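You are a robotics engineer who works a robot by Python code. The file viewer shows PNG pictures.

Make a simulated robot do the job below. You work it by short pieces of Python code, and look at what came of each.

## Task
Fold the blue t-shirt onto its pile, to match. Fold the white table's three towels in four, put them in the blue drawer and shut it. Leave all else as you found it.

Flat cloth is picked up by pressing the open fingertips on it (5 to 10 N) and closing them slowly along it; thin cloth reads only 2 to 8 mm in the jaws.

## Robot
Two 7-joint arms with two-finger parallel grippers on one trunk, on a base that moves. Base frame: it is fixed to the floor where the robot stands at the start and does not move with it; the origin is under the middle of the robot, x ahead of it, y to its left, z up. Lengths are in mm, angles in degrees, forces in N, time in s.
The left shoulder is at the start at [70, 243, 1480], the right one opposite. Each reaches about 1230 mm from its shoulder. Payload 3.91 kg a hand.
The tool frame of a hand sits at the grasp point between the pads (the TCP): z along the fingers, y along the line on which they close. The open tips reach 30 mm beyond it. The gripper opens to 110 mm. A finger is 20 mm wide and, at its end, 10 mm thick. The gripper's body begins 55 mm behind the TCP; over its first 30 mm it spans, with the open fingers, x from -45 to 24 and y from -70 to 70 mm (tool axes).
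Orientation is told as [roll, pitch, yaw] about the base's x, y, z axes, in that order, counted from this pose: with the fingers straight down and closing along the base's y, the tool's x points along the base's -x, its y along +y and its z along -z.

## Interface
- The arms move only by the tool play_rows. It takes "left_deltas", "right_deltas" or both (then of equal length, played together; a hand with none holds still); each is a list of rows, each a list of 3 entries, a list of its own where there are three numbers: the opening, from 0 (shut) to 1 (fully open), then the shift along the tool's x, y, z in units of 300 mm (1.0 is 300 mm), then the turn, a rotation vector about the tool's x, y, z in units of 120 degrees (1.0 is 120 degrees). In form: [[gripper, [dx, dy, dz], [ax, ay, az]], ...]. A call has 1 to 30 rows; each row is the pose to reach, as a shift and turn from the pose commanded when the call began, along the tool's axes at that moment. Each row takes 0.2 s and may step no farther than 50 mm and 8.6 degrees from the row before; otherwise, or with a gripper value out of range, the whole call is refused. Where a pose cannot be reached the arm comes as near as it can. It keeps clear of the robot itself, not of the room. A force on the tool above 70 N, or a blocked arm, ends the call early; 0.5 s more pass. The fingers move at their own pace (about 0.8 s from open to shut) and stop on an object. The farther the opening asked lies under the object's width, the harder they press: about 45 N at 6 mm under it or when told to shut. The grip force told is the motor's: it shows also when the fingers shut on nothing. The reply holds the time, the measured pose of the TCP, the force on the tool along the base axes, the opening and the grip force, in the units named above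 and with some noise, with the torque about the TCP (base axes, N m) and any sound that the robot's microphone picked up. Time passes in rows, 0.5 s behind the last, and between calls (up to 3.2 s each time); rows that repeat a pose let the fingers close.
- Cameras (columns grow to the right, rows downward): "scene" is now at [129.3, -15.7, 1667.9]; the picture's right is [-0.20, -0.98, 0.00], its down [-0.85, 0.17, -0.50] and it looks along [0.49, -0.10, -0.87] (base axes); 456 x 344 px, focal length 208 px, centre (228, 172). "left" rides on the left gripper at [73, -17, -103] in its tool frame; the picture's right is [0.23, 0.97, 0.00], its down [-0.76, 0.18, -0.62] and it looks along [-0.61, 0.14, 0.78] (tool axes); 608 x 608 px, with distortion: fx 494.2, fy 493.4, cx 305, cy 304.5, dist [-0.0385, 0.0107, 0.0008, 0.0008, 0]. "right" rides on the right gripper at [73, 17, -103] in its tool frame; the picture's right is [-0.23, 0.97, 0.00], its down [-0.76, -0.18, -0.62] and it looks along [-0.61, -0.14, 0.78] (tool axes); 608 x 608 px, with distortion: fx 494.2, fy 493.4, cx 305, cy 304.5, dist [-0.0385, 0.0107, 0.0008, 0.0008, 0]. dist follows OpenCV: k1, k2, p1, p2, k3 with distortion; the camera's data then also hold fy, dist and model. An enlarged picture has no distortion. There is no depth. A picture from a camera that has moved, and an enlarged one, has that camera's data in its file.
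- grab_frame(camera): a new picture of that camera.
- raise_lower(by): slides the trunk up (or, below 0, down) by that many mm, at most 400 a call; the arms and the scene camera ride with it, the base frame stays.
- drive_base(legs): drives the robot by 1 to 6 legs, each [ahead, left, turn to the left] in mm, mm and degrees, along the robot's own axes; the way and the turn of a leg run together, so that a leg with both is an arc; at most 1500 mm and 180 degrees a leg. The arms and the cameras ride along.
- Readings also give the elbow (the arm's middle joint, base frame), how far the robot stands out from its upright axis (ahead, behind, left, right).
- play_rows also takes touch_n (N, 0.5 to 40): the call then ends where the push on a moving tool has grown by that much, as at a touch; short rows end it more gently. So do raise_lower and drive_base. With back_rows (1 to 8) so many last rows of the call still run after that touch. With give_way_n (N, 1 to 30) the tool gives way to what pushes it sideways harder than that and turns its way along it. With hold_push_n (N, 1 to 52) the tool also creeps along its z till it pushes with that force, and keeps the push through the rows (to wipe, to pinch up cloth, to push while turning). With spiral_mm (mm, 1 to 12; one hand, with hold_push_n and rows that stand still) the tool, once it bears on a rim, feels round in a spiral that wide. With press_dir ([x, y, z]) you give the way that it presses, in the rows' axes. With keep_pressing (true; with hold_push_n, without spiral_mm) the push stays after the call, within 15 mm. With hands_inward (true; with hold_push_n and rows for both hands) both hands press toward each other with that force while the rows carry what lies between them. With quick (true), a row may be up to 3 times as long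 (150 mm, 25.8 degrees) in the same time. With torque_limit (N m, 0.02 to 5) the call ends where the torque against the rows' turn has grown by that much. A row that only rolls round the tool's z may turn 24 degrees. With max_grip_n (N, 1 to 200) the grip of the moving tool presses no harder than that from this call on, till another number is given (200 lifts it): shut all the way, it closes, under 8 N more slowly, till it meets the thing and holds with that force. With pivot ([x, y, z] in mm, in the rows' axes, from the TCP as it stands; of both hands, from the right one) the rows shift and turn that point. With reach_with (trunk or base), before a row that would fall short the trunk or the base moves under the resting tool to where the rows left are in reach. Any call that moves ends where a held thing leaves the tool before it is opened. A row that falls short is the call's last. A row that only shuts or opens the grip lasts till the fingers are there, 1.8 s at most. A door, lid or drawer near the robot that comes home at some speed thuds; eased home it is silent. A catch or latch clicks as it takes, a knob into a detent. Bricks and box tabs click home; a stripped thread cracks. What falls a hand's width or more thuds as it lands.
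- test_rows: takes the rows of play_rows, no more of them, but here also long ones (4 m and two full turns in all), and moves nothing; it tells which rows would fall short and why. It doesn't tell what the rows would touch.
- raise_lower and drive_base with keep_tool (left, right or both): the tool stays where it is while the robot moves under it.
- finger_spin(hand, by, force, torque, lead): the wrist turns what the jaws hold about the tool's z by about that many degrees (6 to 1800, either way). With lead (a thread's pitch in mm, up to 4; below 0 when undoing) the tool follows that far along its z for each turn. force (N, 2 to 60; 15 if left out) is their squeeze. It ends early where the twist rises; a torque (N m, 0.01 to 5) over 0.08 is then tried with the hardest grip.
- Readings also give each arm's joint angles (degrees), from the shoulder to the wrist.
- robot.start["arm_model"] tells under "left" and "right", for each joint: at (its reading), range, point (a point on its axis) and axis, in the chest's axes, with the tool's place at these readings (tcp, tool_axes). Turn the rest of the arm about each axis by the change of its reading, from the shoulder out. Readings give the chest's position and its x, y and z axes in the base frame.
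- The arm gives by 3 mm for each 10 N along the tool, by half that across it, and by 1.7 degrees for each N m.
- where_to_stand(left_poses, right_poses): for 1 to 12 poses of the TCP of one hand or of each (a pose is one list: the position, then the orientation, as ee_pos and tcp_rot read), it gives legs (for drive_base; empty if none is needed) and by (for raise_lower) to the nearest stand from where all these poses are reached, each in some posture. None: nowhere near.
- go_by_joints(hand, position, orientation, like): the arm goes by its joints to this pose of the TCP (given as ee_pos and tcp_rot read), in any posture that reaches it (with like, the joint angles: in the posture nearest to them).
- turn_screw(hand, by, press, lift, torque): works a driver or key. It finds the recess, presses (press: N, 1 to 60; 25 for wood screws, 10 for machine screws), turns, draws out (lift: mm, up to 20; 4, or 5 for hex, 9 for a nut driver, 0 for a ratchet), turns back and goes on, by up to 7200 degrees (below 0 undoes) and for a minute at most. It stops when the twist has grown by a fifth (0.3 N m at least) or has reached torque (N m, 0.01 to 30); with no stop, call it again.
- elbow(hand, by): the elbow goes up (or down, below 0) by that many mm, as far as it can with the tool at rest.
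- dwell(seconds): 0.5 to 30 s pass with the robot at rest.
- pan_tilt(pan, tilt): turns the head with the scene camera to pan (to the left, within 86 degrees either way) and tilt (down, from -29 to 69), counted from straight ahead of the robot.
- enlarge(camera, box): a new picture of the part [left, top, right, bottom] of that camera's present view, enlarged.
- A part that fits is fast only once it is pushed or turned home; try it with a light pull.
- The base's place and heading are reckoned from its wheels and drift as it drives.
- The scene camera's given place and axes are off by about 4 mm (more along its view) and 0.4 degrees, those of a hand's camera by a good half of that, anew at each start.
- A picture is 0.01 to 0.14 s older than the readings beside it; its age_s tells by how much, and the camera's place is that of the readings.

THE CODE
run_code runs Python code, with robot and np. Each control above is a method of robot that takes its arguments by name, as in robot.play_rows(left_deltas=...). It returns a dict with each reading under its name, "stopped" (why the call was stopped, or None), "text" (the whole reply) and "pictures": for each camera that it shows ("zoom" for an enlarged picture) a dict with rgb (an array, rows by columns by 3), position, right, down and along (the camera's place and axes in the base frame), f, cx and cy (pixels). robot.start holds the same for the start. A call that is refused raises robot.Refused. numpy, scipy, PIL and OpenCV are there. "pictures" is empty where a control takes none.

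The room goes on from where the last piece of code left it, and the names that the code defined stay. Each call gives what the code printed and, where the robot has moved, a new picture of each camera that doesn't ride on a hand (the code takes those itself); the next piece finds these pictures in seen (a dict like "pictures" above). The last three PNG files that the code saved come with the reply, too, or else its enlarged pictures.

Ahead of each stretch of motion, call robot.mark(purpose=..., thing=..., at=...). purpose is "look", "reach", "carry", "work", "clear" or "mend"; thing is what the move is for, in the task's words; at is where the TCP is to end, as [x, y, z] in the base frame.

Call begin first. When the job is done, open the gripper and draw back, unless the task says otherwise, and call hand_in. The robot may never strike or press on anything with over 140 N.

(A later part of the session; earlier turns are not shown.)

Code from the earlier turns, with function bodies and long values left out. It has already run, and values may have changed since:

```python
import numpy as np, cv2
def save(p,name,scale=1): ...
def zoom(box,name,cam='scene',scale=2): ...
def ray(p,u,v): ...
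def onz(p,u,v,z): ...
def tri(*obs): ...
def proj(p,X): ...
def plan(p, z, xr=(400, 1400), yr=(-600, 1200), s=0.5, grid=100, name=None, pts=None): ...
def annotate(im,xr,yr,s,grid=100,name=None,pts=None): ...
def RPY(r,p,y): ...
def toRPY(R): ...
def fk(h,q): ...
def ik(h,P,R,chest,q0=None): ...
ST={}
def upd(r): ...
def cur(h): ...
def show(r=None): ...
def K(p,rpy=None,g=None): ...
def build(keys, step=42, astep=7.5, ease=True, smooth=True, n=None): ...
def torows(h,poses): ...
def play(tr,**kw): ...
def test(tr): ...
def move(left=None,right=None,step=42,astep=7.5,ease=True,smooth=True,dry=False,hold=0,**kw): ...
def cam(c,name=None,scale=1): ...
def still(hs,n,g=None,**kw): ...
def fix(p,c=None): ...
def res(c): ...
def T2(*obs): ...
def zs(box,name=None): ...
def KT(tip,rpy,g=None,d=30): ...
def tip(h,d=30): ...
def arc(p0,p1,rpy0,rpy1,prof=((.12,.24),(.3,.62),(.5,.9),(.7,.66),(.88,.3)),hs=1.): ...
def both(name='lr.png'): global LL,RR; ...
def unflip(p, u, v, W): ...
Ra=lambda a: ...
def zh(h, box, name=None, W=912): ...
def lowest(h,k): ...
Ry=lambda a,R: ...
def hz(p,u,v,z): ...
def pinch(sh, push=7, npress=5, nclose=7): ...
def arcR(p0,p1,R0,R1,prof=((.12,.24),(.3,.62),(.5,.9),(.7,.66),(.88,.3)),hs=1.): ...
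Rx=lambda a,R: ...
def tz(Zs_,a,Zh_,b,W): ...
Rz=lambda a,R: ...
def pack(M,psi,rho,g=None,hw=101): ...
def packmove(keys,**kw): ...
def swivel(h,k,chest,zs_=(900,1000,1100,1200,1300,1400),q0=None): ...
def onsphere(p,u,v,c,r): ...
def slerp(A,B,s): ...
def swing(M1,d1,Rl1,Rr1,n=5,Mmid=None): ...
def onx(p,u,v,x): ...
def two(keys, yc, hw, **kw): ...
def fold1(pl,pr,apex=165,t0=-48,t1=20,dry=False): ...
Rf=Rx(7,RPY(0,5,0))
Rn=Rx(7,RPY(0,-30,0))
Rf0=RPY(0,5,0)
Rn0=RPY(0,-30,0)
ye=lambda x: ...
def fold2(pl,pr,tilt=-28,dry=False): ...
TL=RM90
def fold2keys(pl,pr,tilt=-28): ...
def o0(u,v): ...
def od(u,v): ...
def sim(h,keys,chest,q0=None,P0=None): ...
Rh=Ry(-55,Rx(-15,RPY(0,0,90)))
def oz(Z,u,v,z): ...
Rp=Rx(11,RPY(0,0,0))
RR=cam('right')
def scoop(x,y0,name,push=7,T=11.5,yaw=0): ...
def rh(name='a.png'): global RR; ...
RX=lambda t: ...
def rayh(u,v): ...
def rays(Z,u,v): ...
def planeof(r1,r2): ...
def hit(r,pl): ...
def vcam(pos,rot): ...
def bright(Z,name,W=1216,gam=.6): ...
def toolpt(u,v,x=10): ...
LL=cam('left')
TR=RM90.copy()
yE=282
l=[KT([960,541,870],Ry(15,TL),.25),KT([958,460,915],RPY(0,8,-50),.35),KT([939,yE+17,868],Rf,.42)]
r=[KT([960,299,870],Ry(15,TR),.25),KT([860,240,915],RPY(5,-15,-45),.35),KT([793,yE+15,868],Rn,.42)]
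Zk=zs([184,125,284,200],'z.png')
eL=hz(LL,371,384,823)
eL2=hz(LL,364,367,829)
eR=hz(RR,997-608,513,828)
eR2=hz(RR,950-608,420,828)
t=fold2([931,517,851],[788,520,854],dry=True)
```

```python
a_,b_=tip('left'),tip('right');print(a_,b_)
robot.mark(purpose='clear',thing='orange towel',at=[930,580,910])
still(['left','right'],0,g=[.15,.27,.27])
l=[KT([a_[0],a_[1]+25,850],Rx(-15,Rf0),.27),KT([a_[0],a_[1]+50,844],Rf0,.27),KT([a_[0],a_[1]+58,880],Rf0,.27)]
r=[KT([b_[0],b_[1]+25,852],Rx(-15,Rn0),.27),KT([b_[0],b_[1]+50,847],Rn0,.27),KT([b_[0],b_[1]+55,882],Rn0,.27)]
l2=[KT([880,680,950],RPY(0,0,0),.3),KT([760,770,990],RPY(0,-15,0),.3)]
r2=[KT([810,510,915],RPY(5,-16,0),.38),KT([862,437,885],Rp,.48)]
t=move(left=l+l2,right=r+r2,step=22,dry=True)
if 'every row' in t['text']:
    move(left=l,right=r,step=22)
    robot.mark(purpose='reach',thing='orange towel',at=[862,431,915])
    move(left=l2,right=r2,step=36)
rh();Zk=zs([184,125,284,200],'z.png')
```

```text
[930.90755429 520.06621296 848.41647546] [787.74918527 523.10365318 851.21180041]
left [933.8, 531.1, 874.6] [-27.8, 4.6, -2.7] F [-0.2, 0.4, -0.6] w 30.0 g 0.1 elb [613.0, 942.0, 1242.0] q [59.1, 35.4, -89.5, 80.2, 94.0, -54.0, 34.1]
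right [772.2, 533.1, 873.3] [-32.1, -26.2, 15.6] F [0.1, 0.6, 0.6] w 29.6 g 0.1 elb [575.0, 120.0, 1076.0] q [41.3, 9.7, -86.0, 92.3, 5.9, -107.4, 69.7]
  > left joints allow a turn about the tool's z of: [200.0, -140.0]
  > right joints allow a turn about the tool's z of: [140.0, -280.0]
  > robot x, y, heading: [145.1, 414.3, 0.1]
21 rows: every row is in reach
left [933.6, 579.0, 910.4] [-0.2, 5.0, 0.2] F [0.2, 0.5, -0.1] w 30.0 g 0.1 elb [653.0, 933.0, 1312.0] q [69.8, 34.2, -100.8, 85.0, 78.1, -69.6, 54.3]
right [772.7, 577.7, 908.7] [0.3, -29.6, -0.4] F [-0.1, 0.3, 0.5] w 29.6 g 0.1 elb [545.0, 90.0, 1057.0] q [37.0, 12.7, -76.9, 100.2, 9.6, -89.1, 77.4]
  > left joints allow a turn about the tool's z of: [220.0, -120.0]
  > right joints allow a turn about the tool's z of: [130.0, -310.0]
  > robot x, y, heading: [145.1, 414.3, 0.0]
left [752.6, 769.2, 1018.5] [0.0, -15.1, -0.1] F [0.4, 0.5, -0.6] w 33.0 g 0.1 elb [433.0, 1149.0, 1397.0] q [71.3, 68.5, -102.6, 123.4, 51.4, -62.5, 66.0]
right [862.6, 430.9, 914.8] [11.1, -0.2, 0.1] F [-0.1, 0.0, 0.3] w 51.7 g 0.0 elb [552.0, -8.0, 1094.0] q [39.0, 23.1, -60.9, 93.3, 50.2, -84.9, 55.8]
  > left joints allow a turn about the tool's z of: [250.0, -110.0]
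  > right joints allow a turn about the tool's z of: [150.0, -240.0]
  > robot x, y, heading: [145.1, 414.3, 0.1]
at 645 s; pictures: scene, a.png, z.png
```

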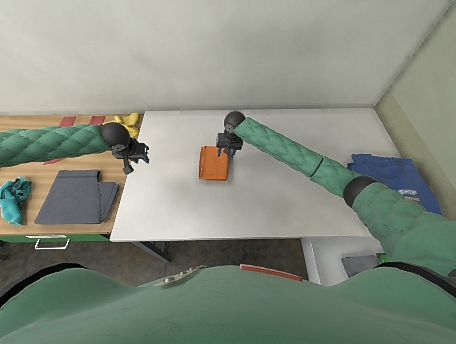

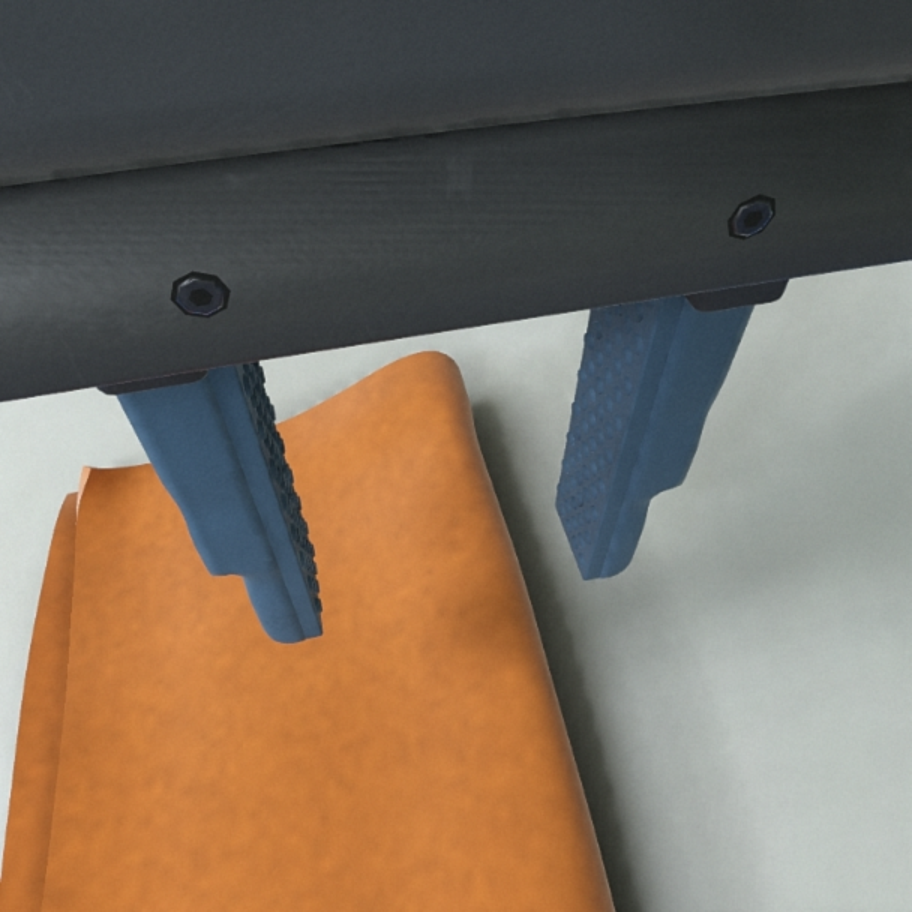

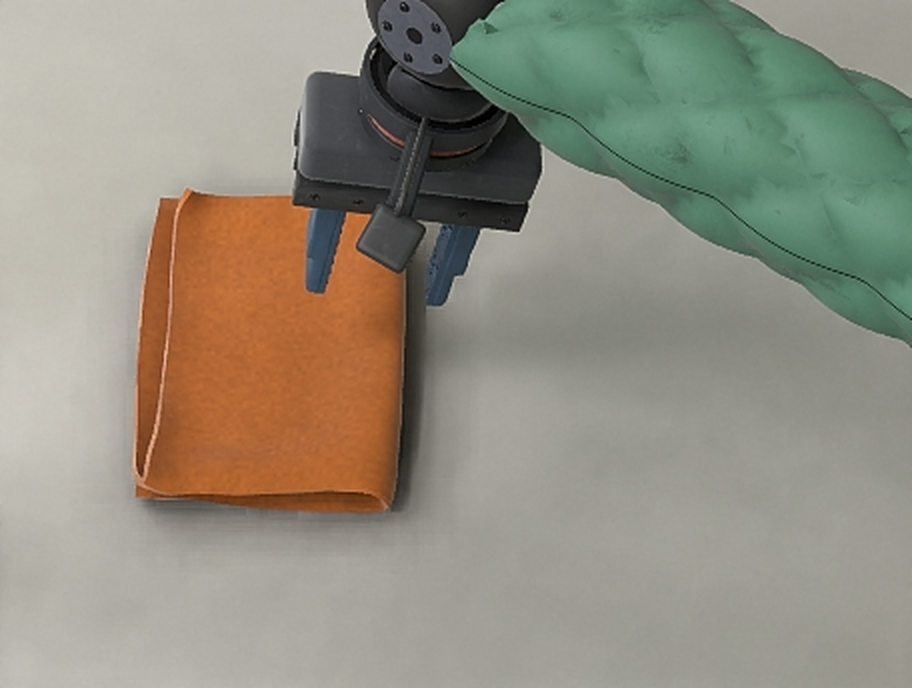

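```python
E=[hz(RR,u/1.5,v/1.5,838) for u,v in ((466,385),(520,565),(562,720),(612,905))];print(E)
y0=np.interp(864,[e[0] for e in E[::-1]],[e[1] for e in E[::-1]]);print(y0)
scoop(864,y0,'orange towel')
rh('b.png')
if ST['right_gripper_width']>8.5:
    robot.mark(purpose='carry',thing='orange towel',at=[355,95,935])
    move(right=[KT([862,y0+44,880],RX(16)),KT([845,y0+35,965],RX(2)),KT([790,390,1005],RX(-5))],step=32)
    r=upd(robot.drive_base(legs=[[-98,0,0]]));print(r['stopped'],ST['robot x, y, heading'])
    ks=[KT([500,250,1000],RX(-5)),KT([385,170,965],RX(-3)),KT([355,105,905],RX(0))]
    t=move(right=ks,step=32,dry=True)
    if 'every row' in t['text']: move(right=ks,step=32)
    rh();Zk=zs([260,195,400,300],'z.png')
```

```text
[array([953.9, 420.4, 838. ]), array([884.7, 422. , 838. ]), array([841.8, 424. , 838. ]), array([802.6, 425.9, 838. ])]
422.965034965035
left [752.1, 769.3, 1019.2] [0.0, -15.0, -0.1] F [0.5, 0.2, -0.6] w 33.0 g 0.0 elb [432.0, 1149.0, 1398.0] q [71.3, 68.6, -102.6, 123.4, 51.4, -62.5, 66.0]
right [864.0, 434.9, 860.7] [10.5, -0.1, 0.1] F [0.1, -0.2, 1.3] w 51.6 g 0.0 elb [545.0, 6.0, 1083.0] q [37.7, 21.6, -62.7, 88.1, 48.3, -80.9, 54.0]
  > right joints allow a turn about the tool's z of: [150.0, -240.0]
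  > robot x, y, heading: [145.1, 414.3, 0.1]
left [752.4, 769.7, 1019.0] [0.0, -15.0, -0.1] F [0.3, 0.3, -0.4] w 33.0 g 0.1 elb [432.0, 1149.0, 1398.0] q [71.3, 68.5, -102.6, 123.3, 51.5, -62.4, 65.9]
right [864.6, 447.9, 856.9] [26.7, 0.1, 0.1] F [-0.8, -0.8, 5.7] w 9.6 g 45.0 elb [513.0, -2.0, 1062.0] q [33.0, 22.3, -56.7, 87.5, 57.2, -69.8, 45.7]
  > right joints allow a turn about the tool's z of: [150.0, -230.0]
  > robot x, y, heading: [145.1, 414.3, 0.1]
[864.529697   461.37946779 830.09889917]
left [752.5, 770.1, 1018.9] [-0.1, -15.0, 0.0] F [0.4, 0.7, -0.2] w 33.0 g 0.1 elb [432.0, 1149.0, 1398.0] q [71.3, 68.6, -102.6, 123.4, 51.5, -62.4, 66.0]
right [789.1, 392.5, 1032.1] [-4.6, -0.1, -0.3] F [0.1, 0.4, 0.2] w 9.1 g 44.1 elb [598.0, -59.0, 1173.0] q [49.8, 29.2, -70.8, 110.0, 54.6, -102.6, 72.3]
  > right joints allow a turn about the tool's z of: [110.0, -250.0]
  > robot x, y, heading: [145.1, 414.3, 0.1]
None [42.4, 418.7, 0.3]
16 rows: every row is in reach
left [651.5, 769.5, 1019.7] [0.0, -15.0, 0.0] F [0.1, 0.2, -0.3] w 33.0 g 0.0 elb [332.0, 1149.0, 1398.0] q [71.2, 68.5, -102.6, 123.0, 51.8, -62.2, 65.6]
right [357.4, 104.7, 933.7] [0.1, 0.2, -0.1] F [0.0, 0.2, 0.4] w 9.1 g 44.0 elb [196.0, -334.0, 1309.0] q [22.2, 73.6, -77.5, 139.6, 36.0, -71.9, 73.3]
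  > right joints allow a turn about the tool's z of: [100.0, -250.0]
  > robot x, y, heading: [42.8, 418.7, 0.3]
at 659 s; pictures: scene, b.png, a.png, z.png
```

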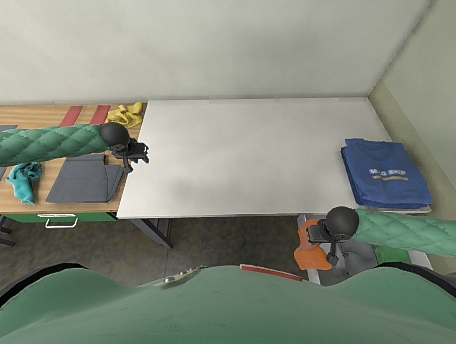

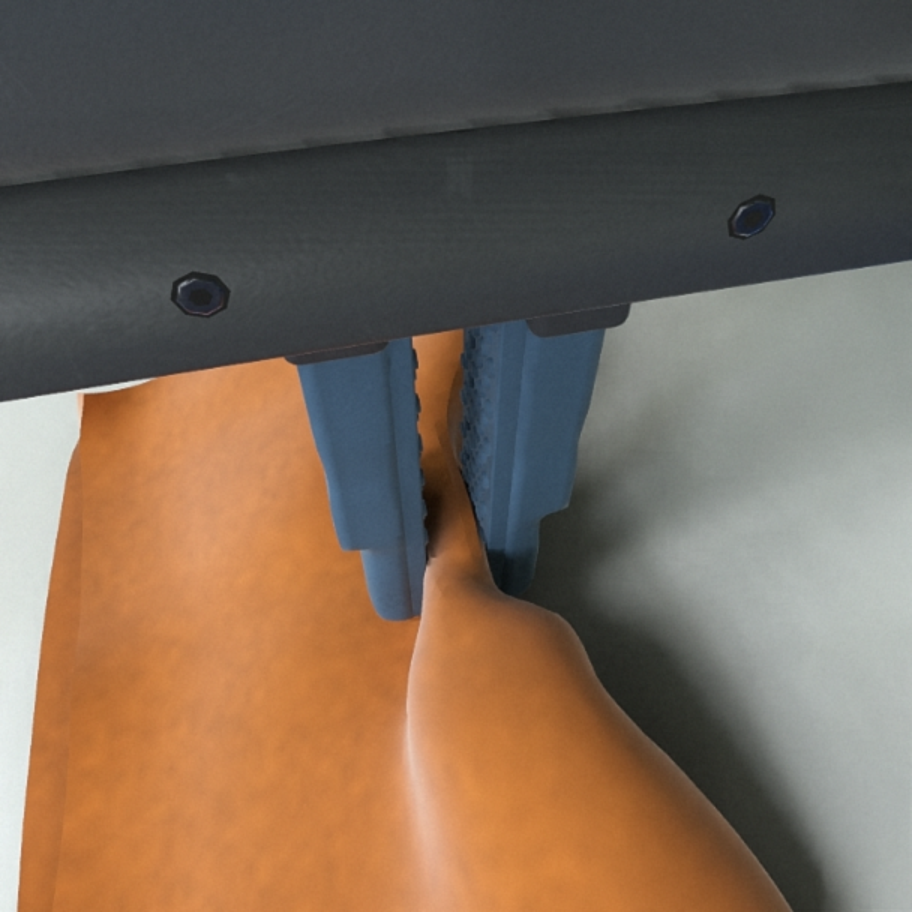

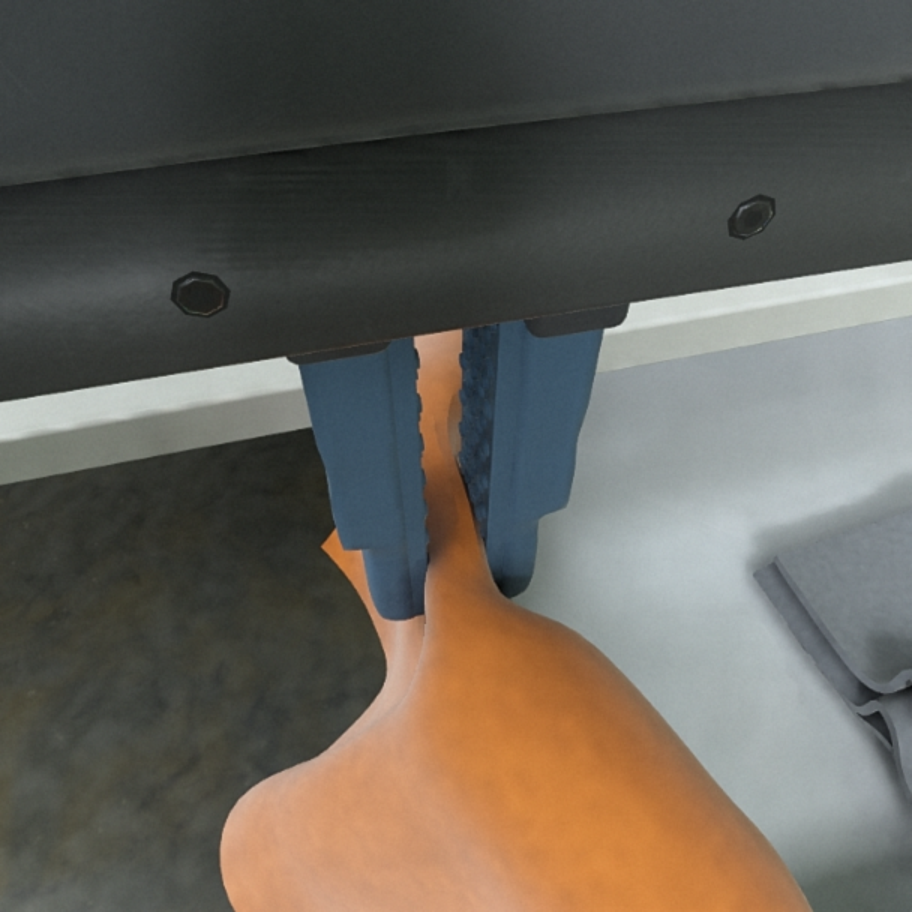

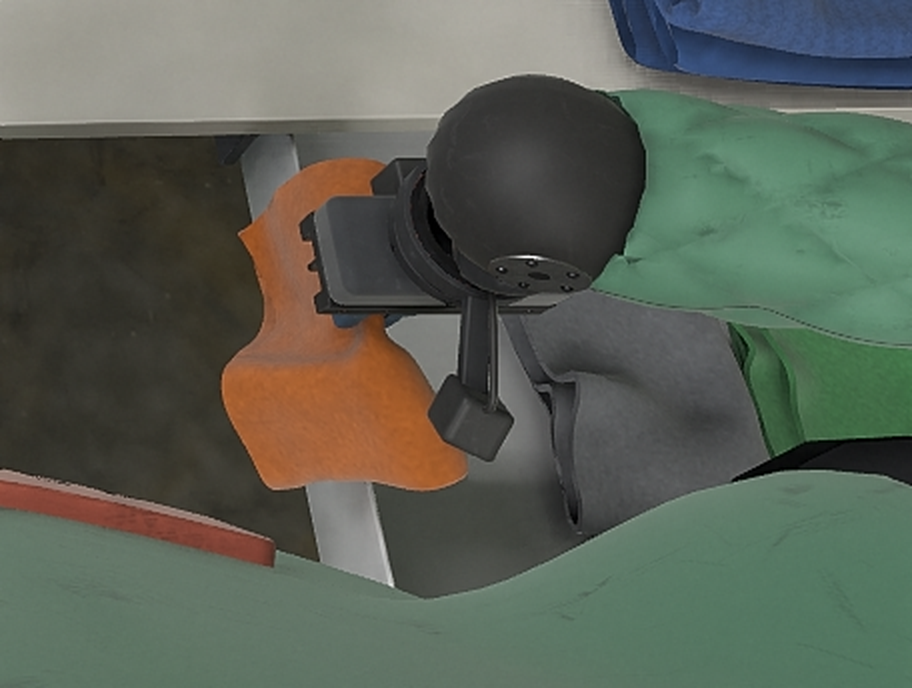

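```python
print('wall',oz(Zk,293,140,785),oz(Zk,392,580,785),'grey edge',oz(Zk,535,385,690),oz(Zk,575,530,690),hz(RR,755/1.5,573/1.5,688))
robot.mark(purpose='carry',thing='orange towel',at=[355,-75,722])
ks=[KT([355,92,872],RX(3)),KT([355,42,845],RX(14)),KT([355,-2,800],RX(24)),KT([355,-30,742],RX(30))]
t=move(right=ks,step=18,astep=6,dry=True)
if 'every row' in t['text']: move(right=ks,step=18,astep=6)
rh();Zk=zs([295,212,385,285],'z.png')
```

```text
wall [503.   77.3 785. ] [236.3  71.8 785. ] grey edge [361.8 -91.4 690. ] [271.9 -91.4 690. ] [436.6 -80.1 688. ]
14 rows: every row is in reach
left [651.6, 768.6, 1020.0] [0.1, -15.0, 0.0] F [0.1, 0.3, -0.3] w 33.0 g 0.0 elb [332.0, 1150.0, 1397.0] q [71.3, 68.6, -102.6, 123.0, 51.9, -62.2, 65.5]
right [355.3, -44.5, 768.1] [30.1, -0.2, 0.1] F [-0.4, 0.0, 0.1] w 9.0 g 43.3 elb [164.0, -350.0, 1349.0] q [18.3, 79.2, -84.5, 108.5, 97.0, -20.7, 3.7]
  > right joints allow a turn about the tool's z of: [170.0, -170.0]
  > robot x, y, heading: [42.9, 418.8, 0.3]
at 663 s; pictures: scene, a.png, z.png
```

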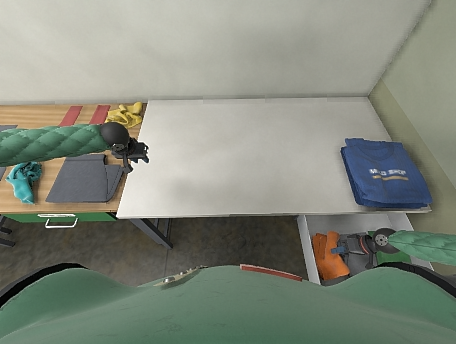

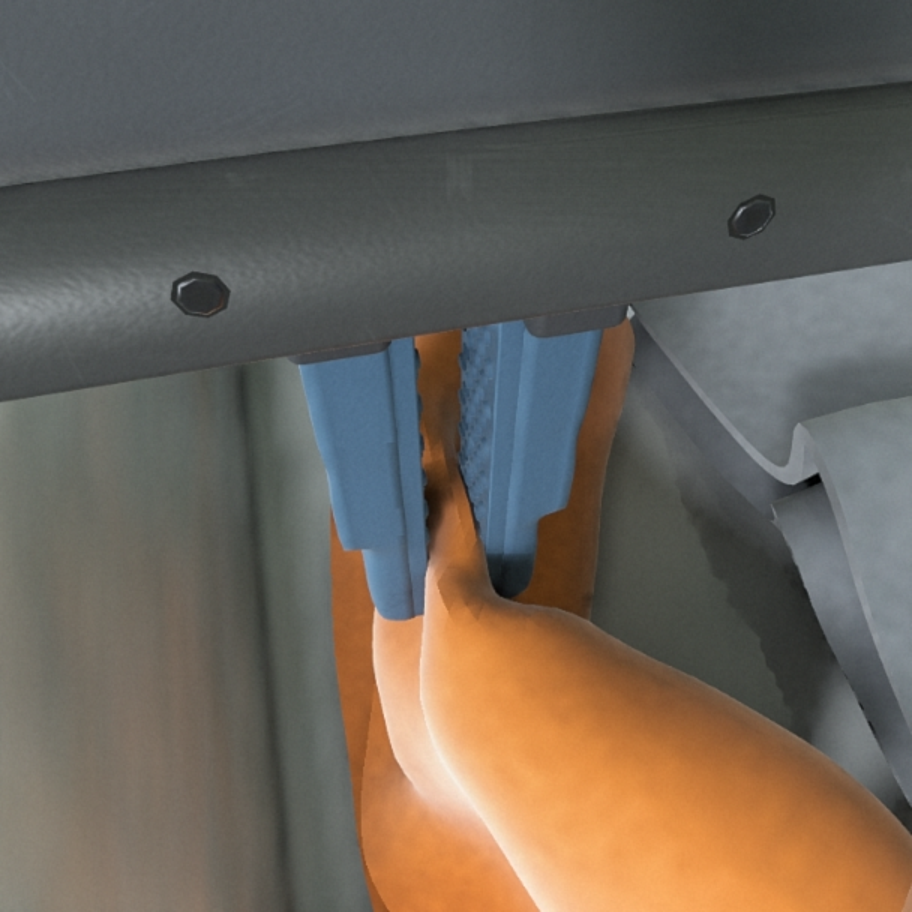

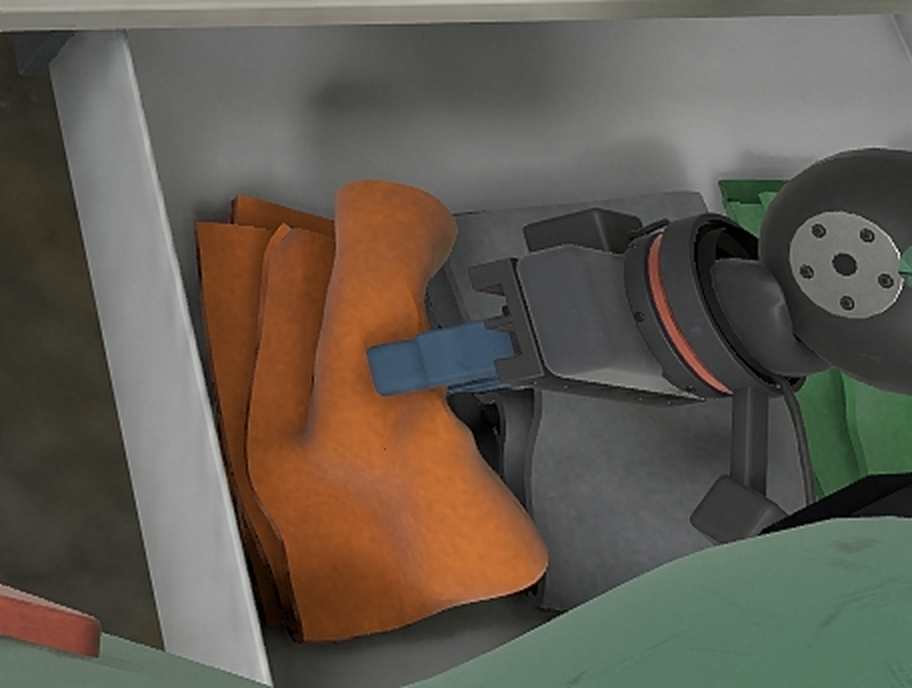

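```python
print([oz(Zk,u,v,z) for u,v,z in((197,225,688),(235,197,682),(280,226,695),(235,480,690),(300,640,700))])
move(right=[KT([355,-62,730],RX(33)),KT([355,-80,709],RX(35))],step=12,astep=5)
rh();Zk=zs([295,212,385,285],'z.png')
print([oz(Zk,u,v,z) for u,v,z in((197,225,688),)])
```

```text
[array([441.4,  23.4, 688. ]), array([457.1,  -1.2, 682. ]), array([439.1, -14.8, 695. ]), array([323.2,  31.7, 690. ]), array([255.9,  21.6, 700. ])]
left [651.5, 768.4, 1020.1] [0.1, -15.0, 0.0] F [0.2, 0.3, -0.3] w 33.0 g 0.1 elb [332.0, 1150.0, 1397.0] q [71.3, 68.6, -102.6, 123.0, 51.9, -62.2, 65.5]
right [354.6, -97.3, 733.4] [34.8, 0.3, 0.1] F [-0.1, 0.4, 0.6] w 9.0 g 43.8 elb [155.0, -346.0, 1331.0] q [10.9, 77.5, -77.3, 98.4, 125.8, -25.7, -27.1]
  > right joints allow a turn about the tool's z of: [220.0, -150.0]
  > robot x, y, heading: [42.9, 418.8, 0.3]
[array([441.3,  23.2, 688. ])]
at 668 s; pictures: scene, a.png, z.png
```

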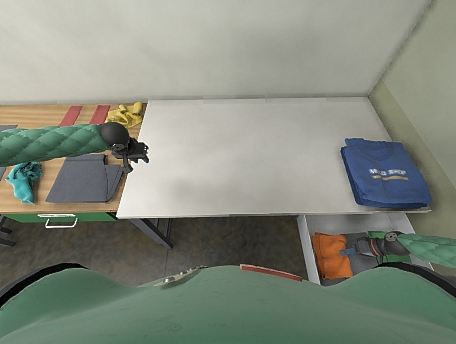

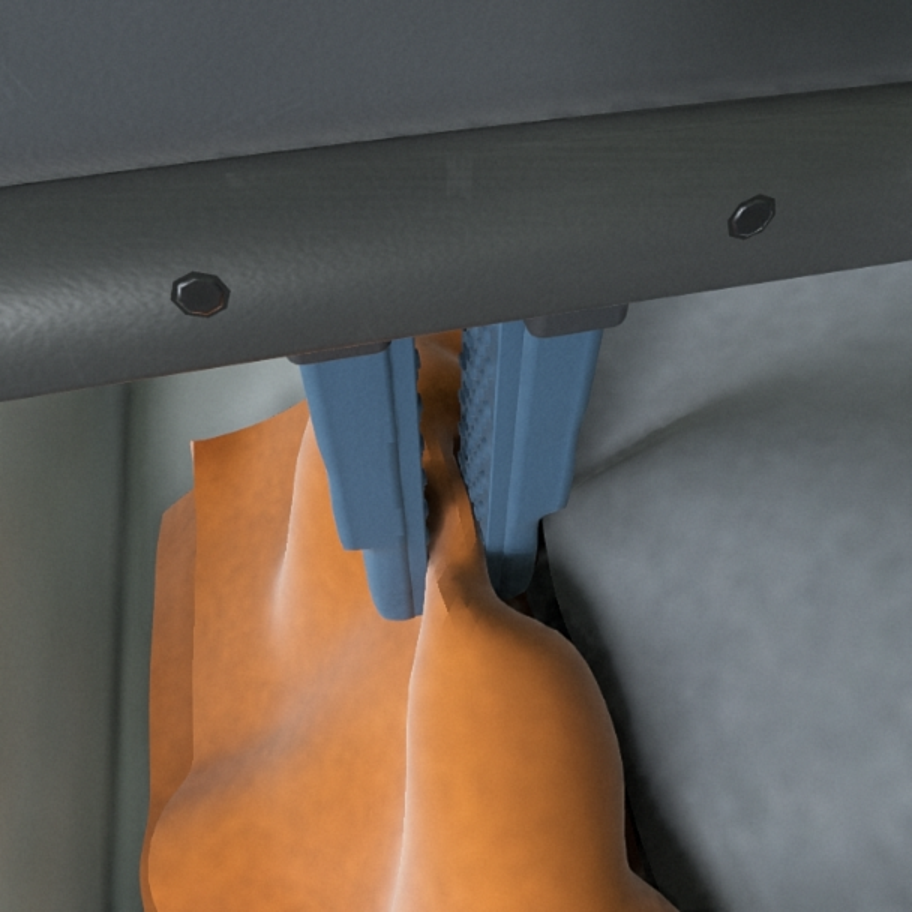

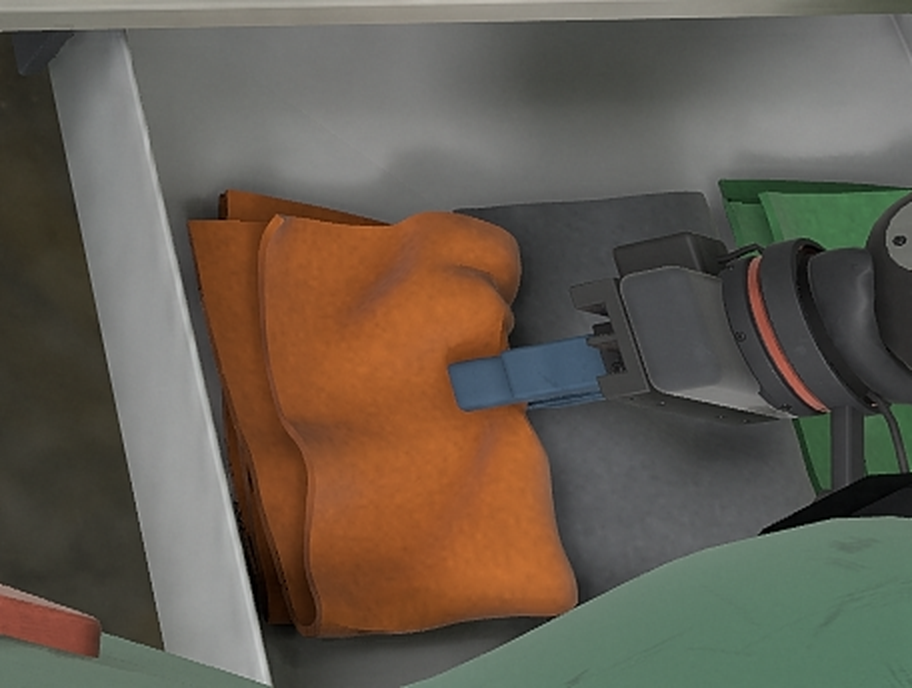

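```python
P,R=cur('right')
robot.mark(purpose='clear',thing='orange towel',at=[400,-60,810])
move(right=[(P+R[:,1]*7,R,.24)],hold=1)
ks=[(P+R[:,1]*9-R[:,2]*45,R,.26),KT([375,-92,785],RX(18),.2),KT([400,-60,780],RX(8),.1)]
t=move(right=ks,step=24,dry=True)
if 'every row' in t['text']: move(right=ks,step=24)
rh();Zk=zs([295,212,385,285],'z.png')
```

```text
left [651.5, 768.5, 1020.0] [0.1, -15.0, 0.0] F [0.0, 0.3, -0.3] w 33.0 g 0.1 elb [332.0, 1150.0, 1397.0] q [71.3, 68.6, -102.6, 123.0, 51.9, -62.2, 65.5]
right [355.0, -91.5, 737.4] [34.9, 0.3, 0.1] F [-0.4, 0.0, 0.4] w 26.0 g 0.1 elb [155.0, -347.0, 1333.0] q [11.3, 77.7, -77.6, 99.3, 124.6, -25.3, -25.7]
  > right joints allow a turn about the tool's z of: [220.0, -150.0]
  > robot x, y, heading: [42.9, 418.8, 0.3]
8 rows: every row is in reach
left [651.2, 768.8, 1020.1] [0.1, -15.0, 0.0] F [0.1, 0.3, -0.7] w 33.0 g 0.0 elb [331.0, 1150.0, 1398.0] q [71.3, 68.6, -102.6, 123.0, 51.8, -62.2, 65.6]
right [398.9, -64.5, 809.7] [8.2, -0.3, 0.1] F [-0.1, 0.1, 0.4] w 11.4 g 0.0 elb [169.0, -353.0, 1364.0] q [21.1, 80.4, -80.3, 116.3, 51.6, -39.6, 48.8]
  > right joints allow a turn about the tool's z of: [130.0, -220.0]
  > robot x, y, heading: [42.9, 418.8, 0.3]
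at 672 s; pictures: scene, a.png, z.png
```

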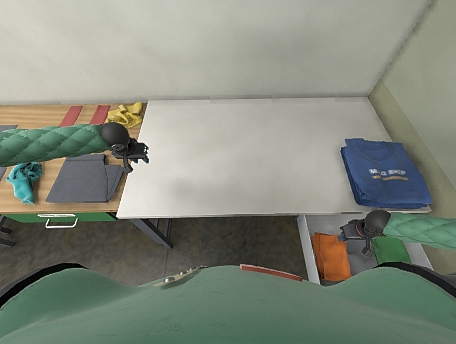

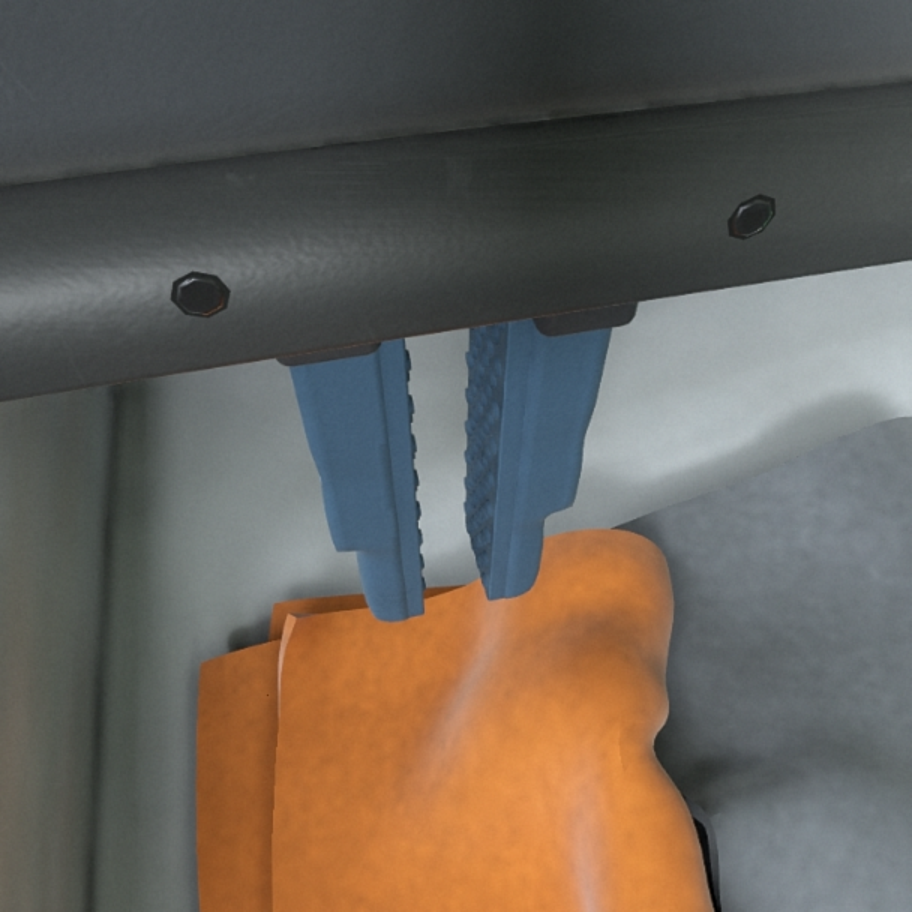

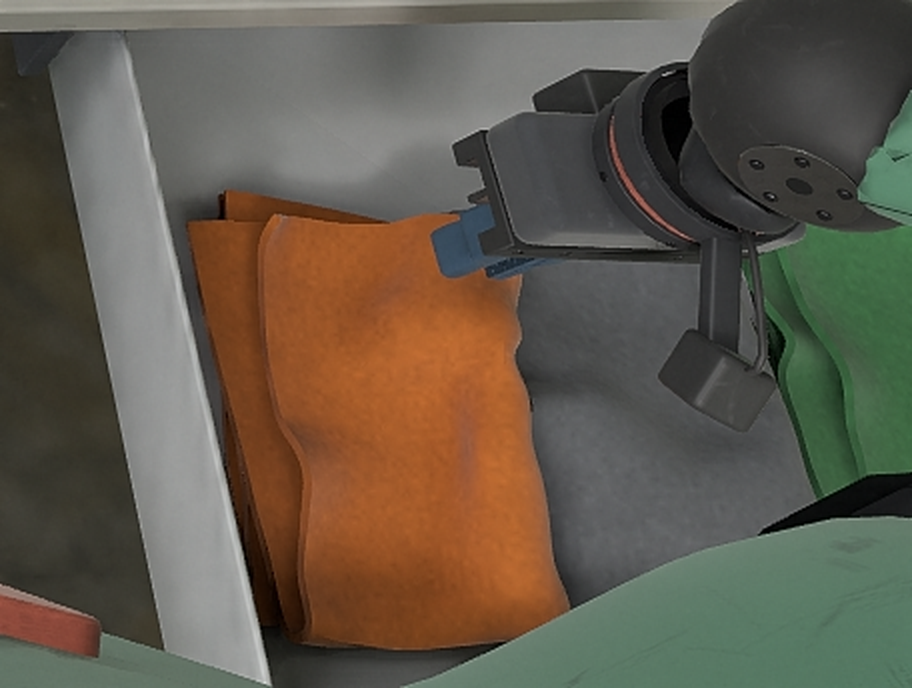

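```python
for n,a1,b1 in(('inner top',(189,221),(201,662)),('outer top',(276,215),(290,614)),('lower',(227,191),(274,603))):
    print(n,tz(Zk,a1,RR,b1,912))
print('roll',[hz(RR,u/1.5,v/1.5,705) for u,v in((672,600),(655,745),(712,900))])
print('near',[oz(Zk,u,v,z) for u,v,z in((302,643,700),(275,625,682),(565,600,705))])
```

```text
inner top (array([440.7,  29.1, 693.2]), [1.3, 1.3])
outer top (array([439.1,  -6.9, 711. ]), [1.1, 1.1])
lower (array([457.6,   4.6, 687.9]), [0.9, 0.9])
roll [array([ 411.1, -119.3,  705. ]), array([373.3, -98.7, 705. ]), array([336.1, -98. , 705. ])]
near [array([254.9,  20.8, 700. ]), array([263.6,  24. , 682. ]), array([271.7, -98.4, 705. ])]
at 672 s; pictures: none, as the robot has not moved
```

```python
R0=cur('right')[1];G=np.array([136.5,-156.8,713.6]);a=Rh[:,2]
robot.mark(purpose='reach',thing='blue drawer',at=G.round().tolist())
ks=[K([330,-85,890],slerp(R0,Rh,.15),.2),K([160,-125,890],slerp(R0,Rh,.62),.34),K([85,-135,800],slerp(R0,Rh,.95),.4),K(G-65*a,Rh,.4)]
t=move(right=ks,step=36,dry=True)
if 'every row' in t['text']: move(right=ks,step=36)
print(ST['stands out'])
rh();Zk=zs([300,205,430,303],'z.png')
```

```text
17 rows: every row is in reach
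left [651.5, 768.7, 1020.0] [0.1, -15.0, 0.0] F [0.2, 0.4, -0.4] w 33.0 g 0.0 elb [333.0, 1149.0, 1398.0] q [71.2, 68.3, -102.6, 122.6, 51.9, -62.1, 65.4]
right [85.4, -139.4, 750.7] [-55.9, 8.7, 77.3] F [-0.1, 0.7, 0.0] w 42.4 g 0.1 elb [93.0, -324.0, 1268.0] q [-4.0, 70.6, -105.3, 103.7, -64.0, -87.6, 55.5]
  > right joints allow a turn about the tool's z of: [120.0, -230.0]
  > robot x, y, heading: [42.9, 418.7, 0.3]
[630.0, 270.0, 820.0, 830.0]
at 676 s; pictures: scene, a.png, z.png
```

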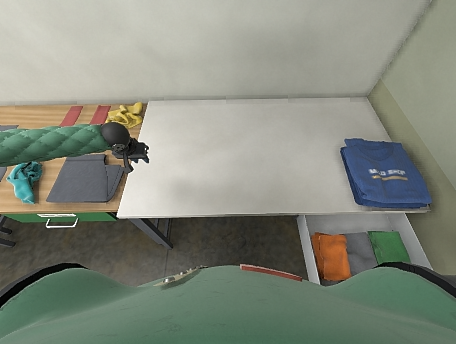

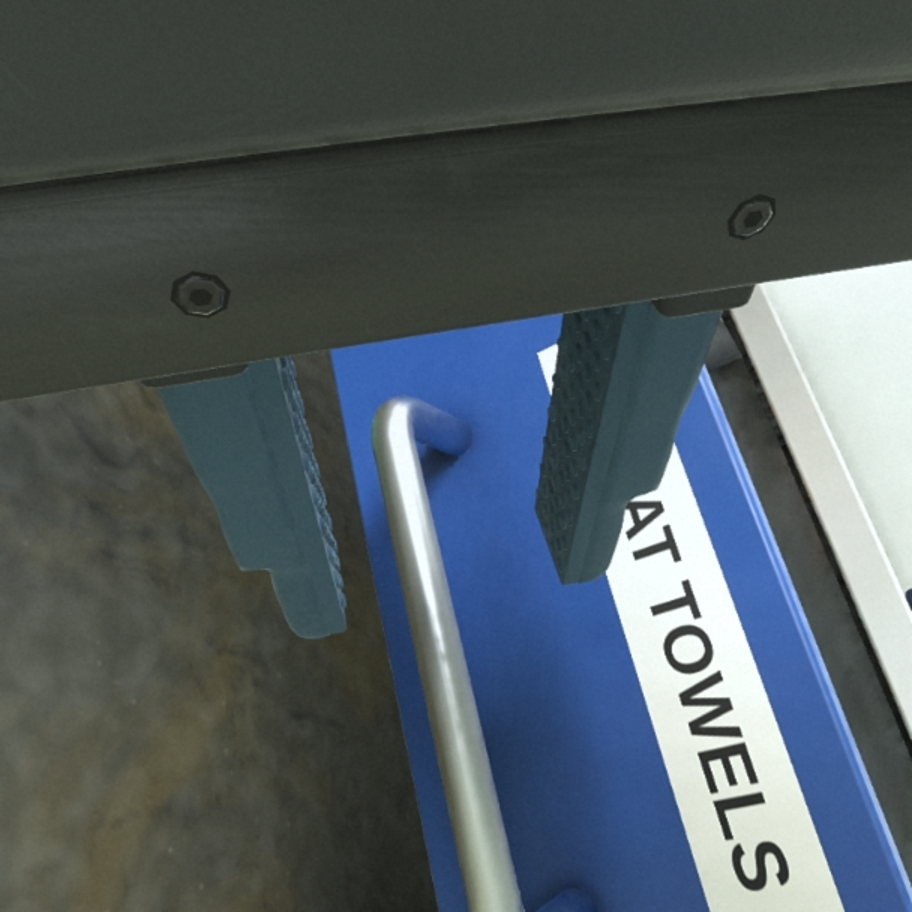

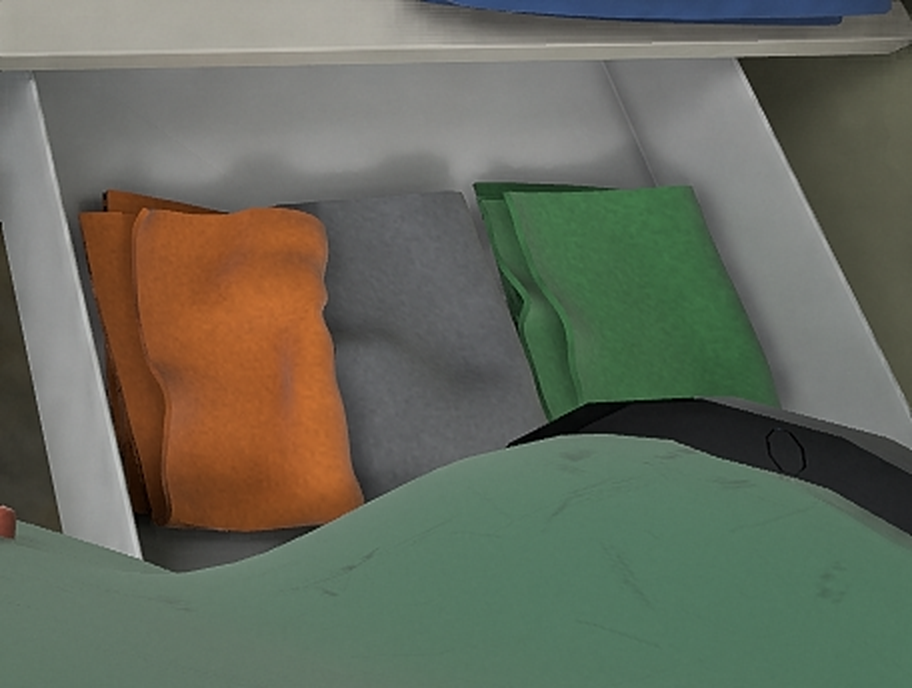

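```python
print(hz(RR,398/1.5,420/1.5,709.6),hz(RR,452/1.5,720/1.5,708),hz(RR,490/1.5,900/1.5,707.3))
b0=hz(RR,452/1.5,720/1.5,708);bc=hz(RR,398/1.5,420/1.5,709.6)
BAR2=np.array([b0[0],bc[1]-68,708.]);G=BAR2-11*a;print(G)
move(right=[K(G-30*a,Rh,.34),K(G,Rh,.3)],step=25)
still(['right'],0,g=[0])
if 6<ST['right_gripper_width']<20:
    P,R=cur('right');d=np.array([1,.016,0])
    robot.mark(purpose='work',thing='blue drawer',at=[463,-151,714])
    D=463-22-P[0]
    ss=np.cumsum([5,12,20,27]+[30]*6+[25,18,12,7]);ss=ss*D/ss[-1]
    r=play({'right':[(P+d*s,R,0) for s in ss]},give_way_n=8);show(r)
    if not r['stopped']:
        P,R=cur('right')
        r=play({'right':[(P+d*s,R,0) for s in np.arange(3,37,3)]},touch_n=16);show(r)
rh();Zk=zs([270,185,420,298],'z.png')
```

```text
[142.2 -91.1 709.6] [ 139.4 -173.   708. ] [ 140.3 -212.3  707.3]
[ 130.69635873 -156.2529905   714.09435523]
left [651.3, 768.9, 1020.0] [0.1, -15.0, 0.0] F [0.2, 0.4, -0.5] w 33.0 g 0.1 elb [333.0, 1149.0, 1398.0] q [71.2, 68.4, -102.6, 122.7, 51.9, -62.1, 65.5]
right [130.9, -156.2, 714.4] [-55.9, 8.6, 77.7] F [-0.5, 0.7, 0.2] w 33.1 g 0.1 elb [103.0, -319.0, 1256.0] q [-1.6, 69.3, -103.0, 99.3, -62.4, -82.1, 56.5]
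  > right joints allow a turn about the tool's z of: [120.0, -230.0]
  > robot x, y, heading: [42.9, 418.8, 0.3]
left [651.5, 769.4, 1019.6] [0.1, -15.0, 0.0] F [0.1, 0.2, -0.5] w 33.0 g 0.1 elb [333.0, 1149.0, 1398.0] q [71.2, 68.4, -102.6, 122.7, 51.9, -62.1, 65.5]
right [131.9, -155.7, 715.7] [-56.1, 9.0, 77.9] F [3.3, 0.7, 6.8] w 11.7 g 44.5 elb [103.0, -319.0, 1256.0] q [-1.6, 69.3, -103.0, 99.4, -62.5, -82.3, 56.1]
  > right joints allow a turn about the tool's z of: [120.0, -230.0]
  > robot x, y, heading: [42.9, 418.7, 0.3]
left [651.5, 769.5, 1019.8] [0.0, -15.0, 0.0] F [0.0, 0.4, -0.5] w 33.0 g 0.0 elb [332.0, 1149.0, 1398.0] q [71.2, 68.4, -102.6, 122.8, 51.8, -62.1, 65.5]
right [436.9, -150.4, 715.7] [-55.7, 9.1, 78.1] F [-5.2, 3.7, 4.0] w 11.7 g 45.5 elb [170.0, -318.0, 1260.0] q [13.2, 69.2, -88.8, 99.1, -47.2, -59.5, 40.2]
  > right joints allow a turn about the tool's z of: [140.0, -220.0]
  > robot x, y, heading: [42.9, 418.8, 0.3]
STOPPED: stopped in row 12 (right hand): the force on the tool changed by as much as was asked; the commanded pose now lies on the row's line, as far along as the tool got
left [652.2, 769.8, 1019.4] [0.0, -14.9, 0.0] F [0.3, 0.2, -0.3] w 33.0 g 0.0 elb [332.0, 1149.0, 1398.0] q [71.2, 68.4, -102.6, 122.8, 51.8, -62.1, 65.5]
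right [459.4, -150.1, 715.7] [-55.7, 9.1, 78.1] F [-2.4, 1.9, 4.7] w 11.7 g 44.5 elb [175.0, -316.0, 1257.0] q [13.9, 68.7, -87.5, 98.3, -46.1, -58.0, 39.0]
  > right joints allow a turn about the tool's z of: [140.0, -220.0]
  > robot x, y, heading: [44.9, 414.9, -0.2]
  > heard: click
  > stopped in row 12 (right hand): the force on the tool changed by as much as was asked; the commanded pose now lies on the row's line, as far along as the tool got
at 684 s; pictures: scene, a.png, z.png
```

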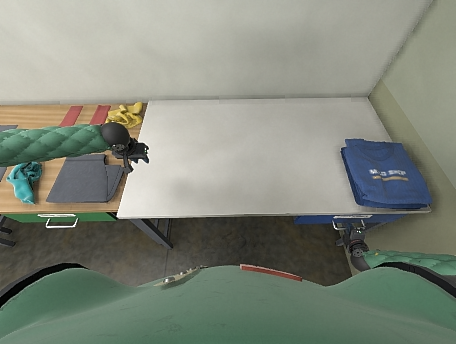

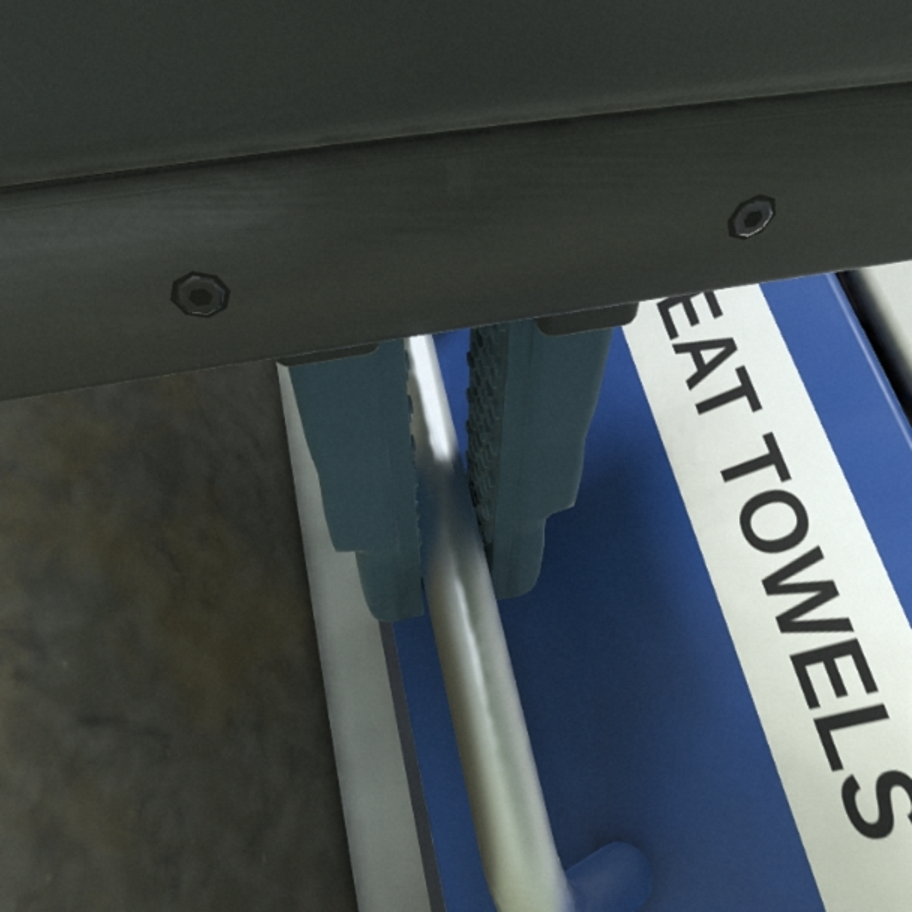

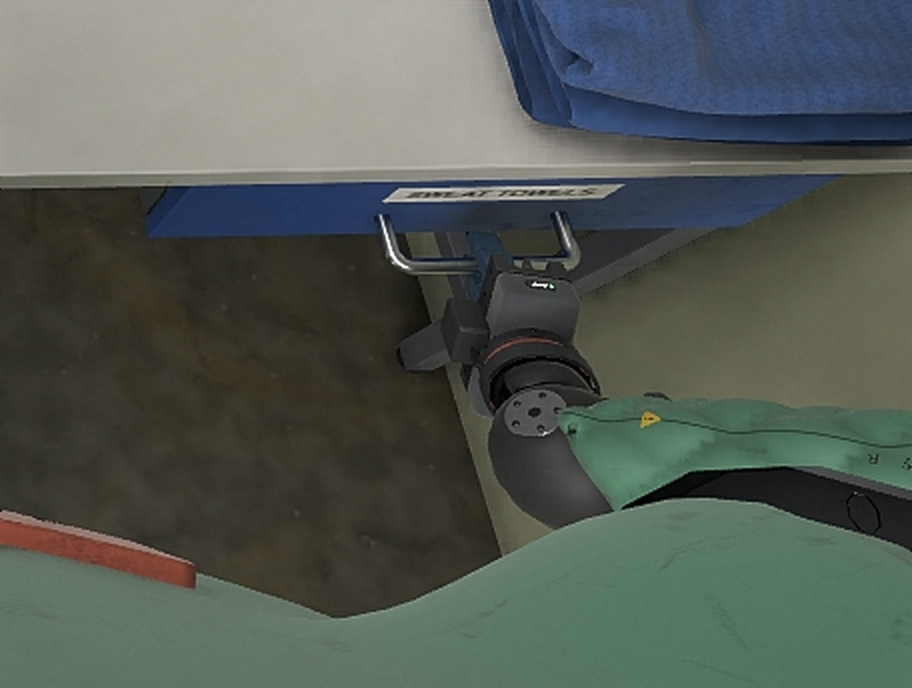

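```python
P,R=cur('right')
robot.mark(purpose='clear',thing='blue drawer',at=[300,-110,850])
still(['right'],0,g=[.18,.33])
ks=[K(P-60*a,Rh,.45),K([340,-120,800],Rh,.8),K([300,-110,850],slerp(Rh,RPY(0,0,45),.25),1)]
kl=[K(cur('left')[0],cur('left')[1],g) for g in(.5,.8,1)]
t=move(left=kl,right=ks,step=32,dry=True)
if 'every row' in t['text']: move(left=kl,right=ks,step=32)
Zf=zs([290,125,450,245],'z.png')
Zf2=zs([0,90,170,230],'b.png')
Zd9=zs([285,200,395,283],'a.png')
```

```text
left [651.5, 769.0, 1019.9] [0.1, -15.0, 0.0] F [0.3, 0.4, -0.4] w 33.0 g 0.1 elb [332.0, 1149.0, 1398.0] q [71.2, 68.5, -102.6, 122.9, 51.7, -62.1, 65.6]
right [459.3, -150.4, 715.3] [-56.0, 8.5, 77.6] F [-0.6, 0.6, 0.2] w 36.7 g 0.0 elb [174.0, -316.0, 1256.0] q [13.7, 68.6, -87.3, 98.3, -46.2, -58.1, 39.6]
  > right joints allow a turn about the tool's z of: [140.0, -220.0]
  > robot x, y, heading: [44.7, 415.0, -0.2]
8 rows: every row is in reach
left [651.6, 771.2, 1019.9] [0.3, -15.2, -0.1] F [0.1, 0.4, -0.5] w 109.6 g 0.0 elb [331.0, 1150.0, 1398.0] q [71.1, 68.6, -102.5, 122.8, 51.5, -62.1, 65.5]
right [301.3, -111.5, 849.3] [-42.2, 3.6, 70.5] F [0.0, 0.7, 0.0] w 110.0 g 0.1 elb [128.0, -360.0, 1389.0] q [5.6, 84.1, -88.2, 125.2, -35.5, -64.3, 39.3]
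  > left joints allow a turn about the tool's z of: [250.0, -110.0]
  > right joints allow a turn about the tool's z of: [130.0, -210.0]
  > robot x, y, heading: [44.7, 415.0, -0.2]
at 689 s; pictures: scene, z.png, b.png, a.png
```

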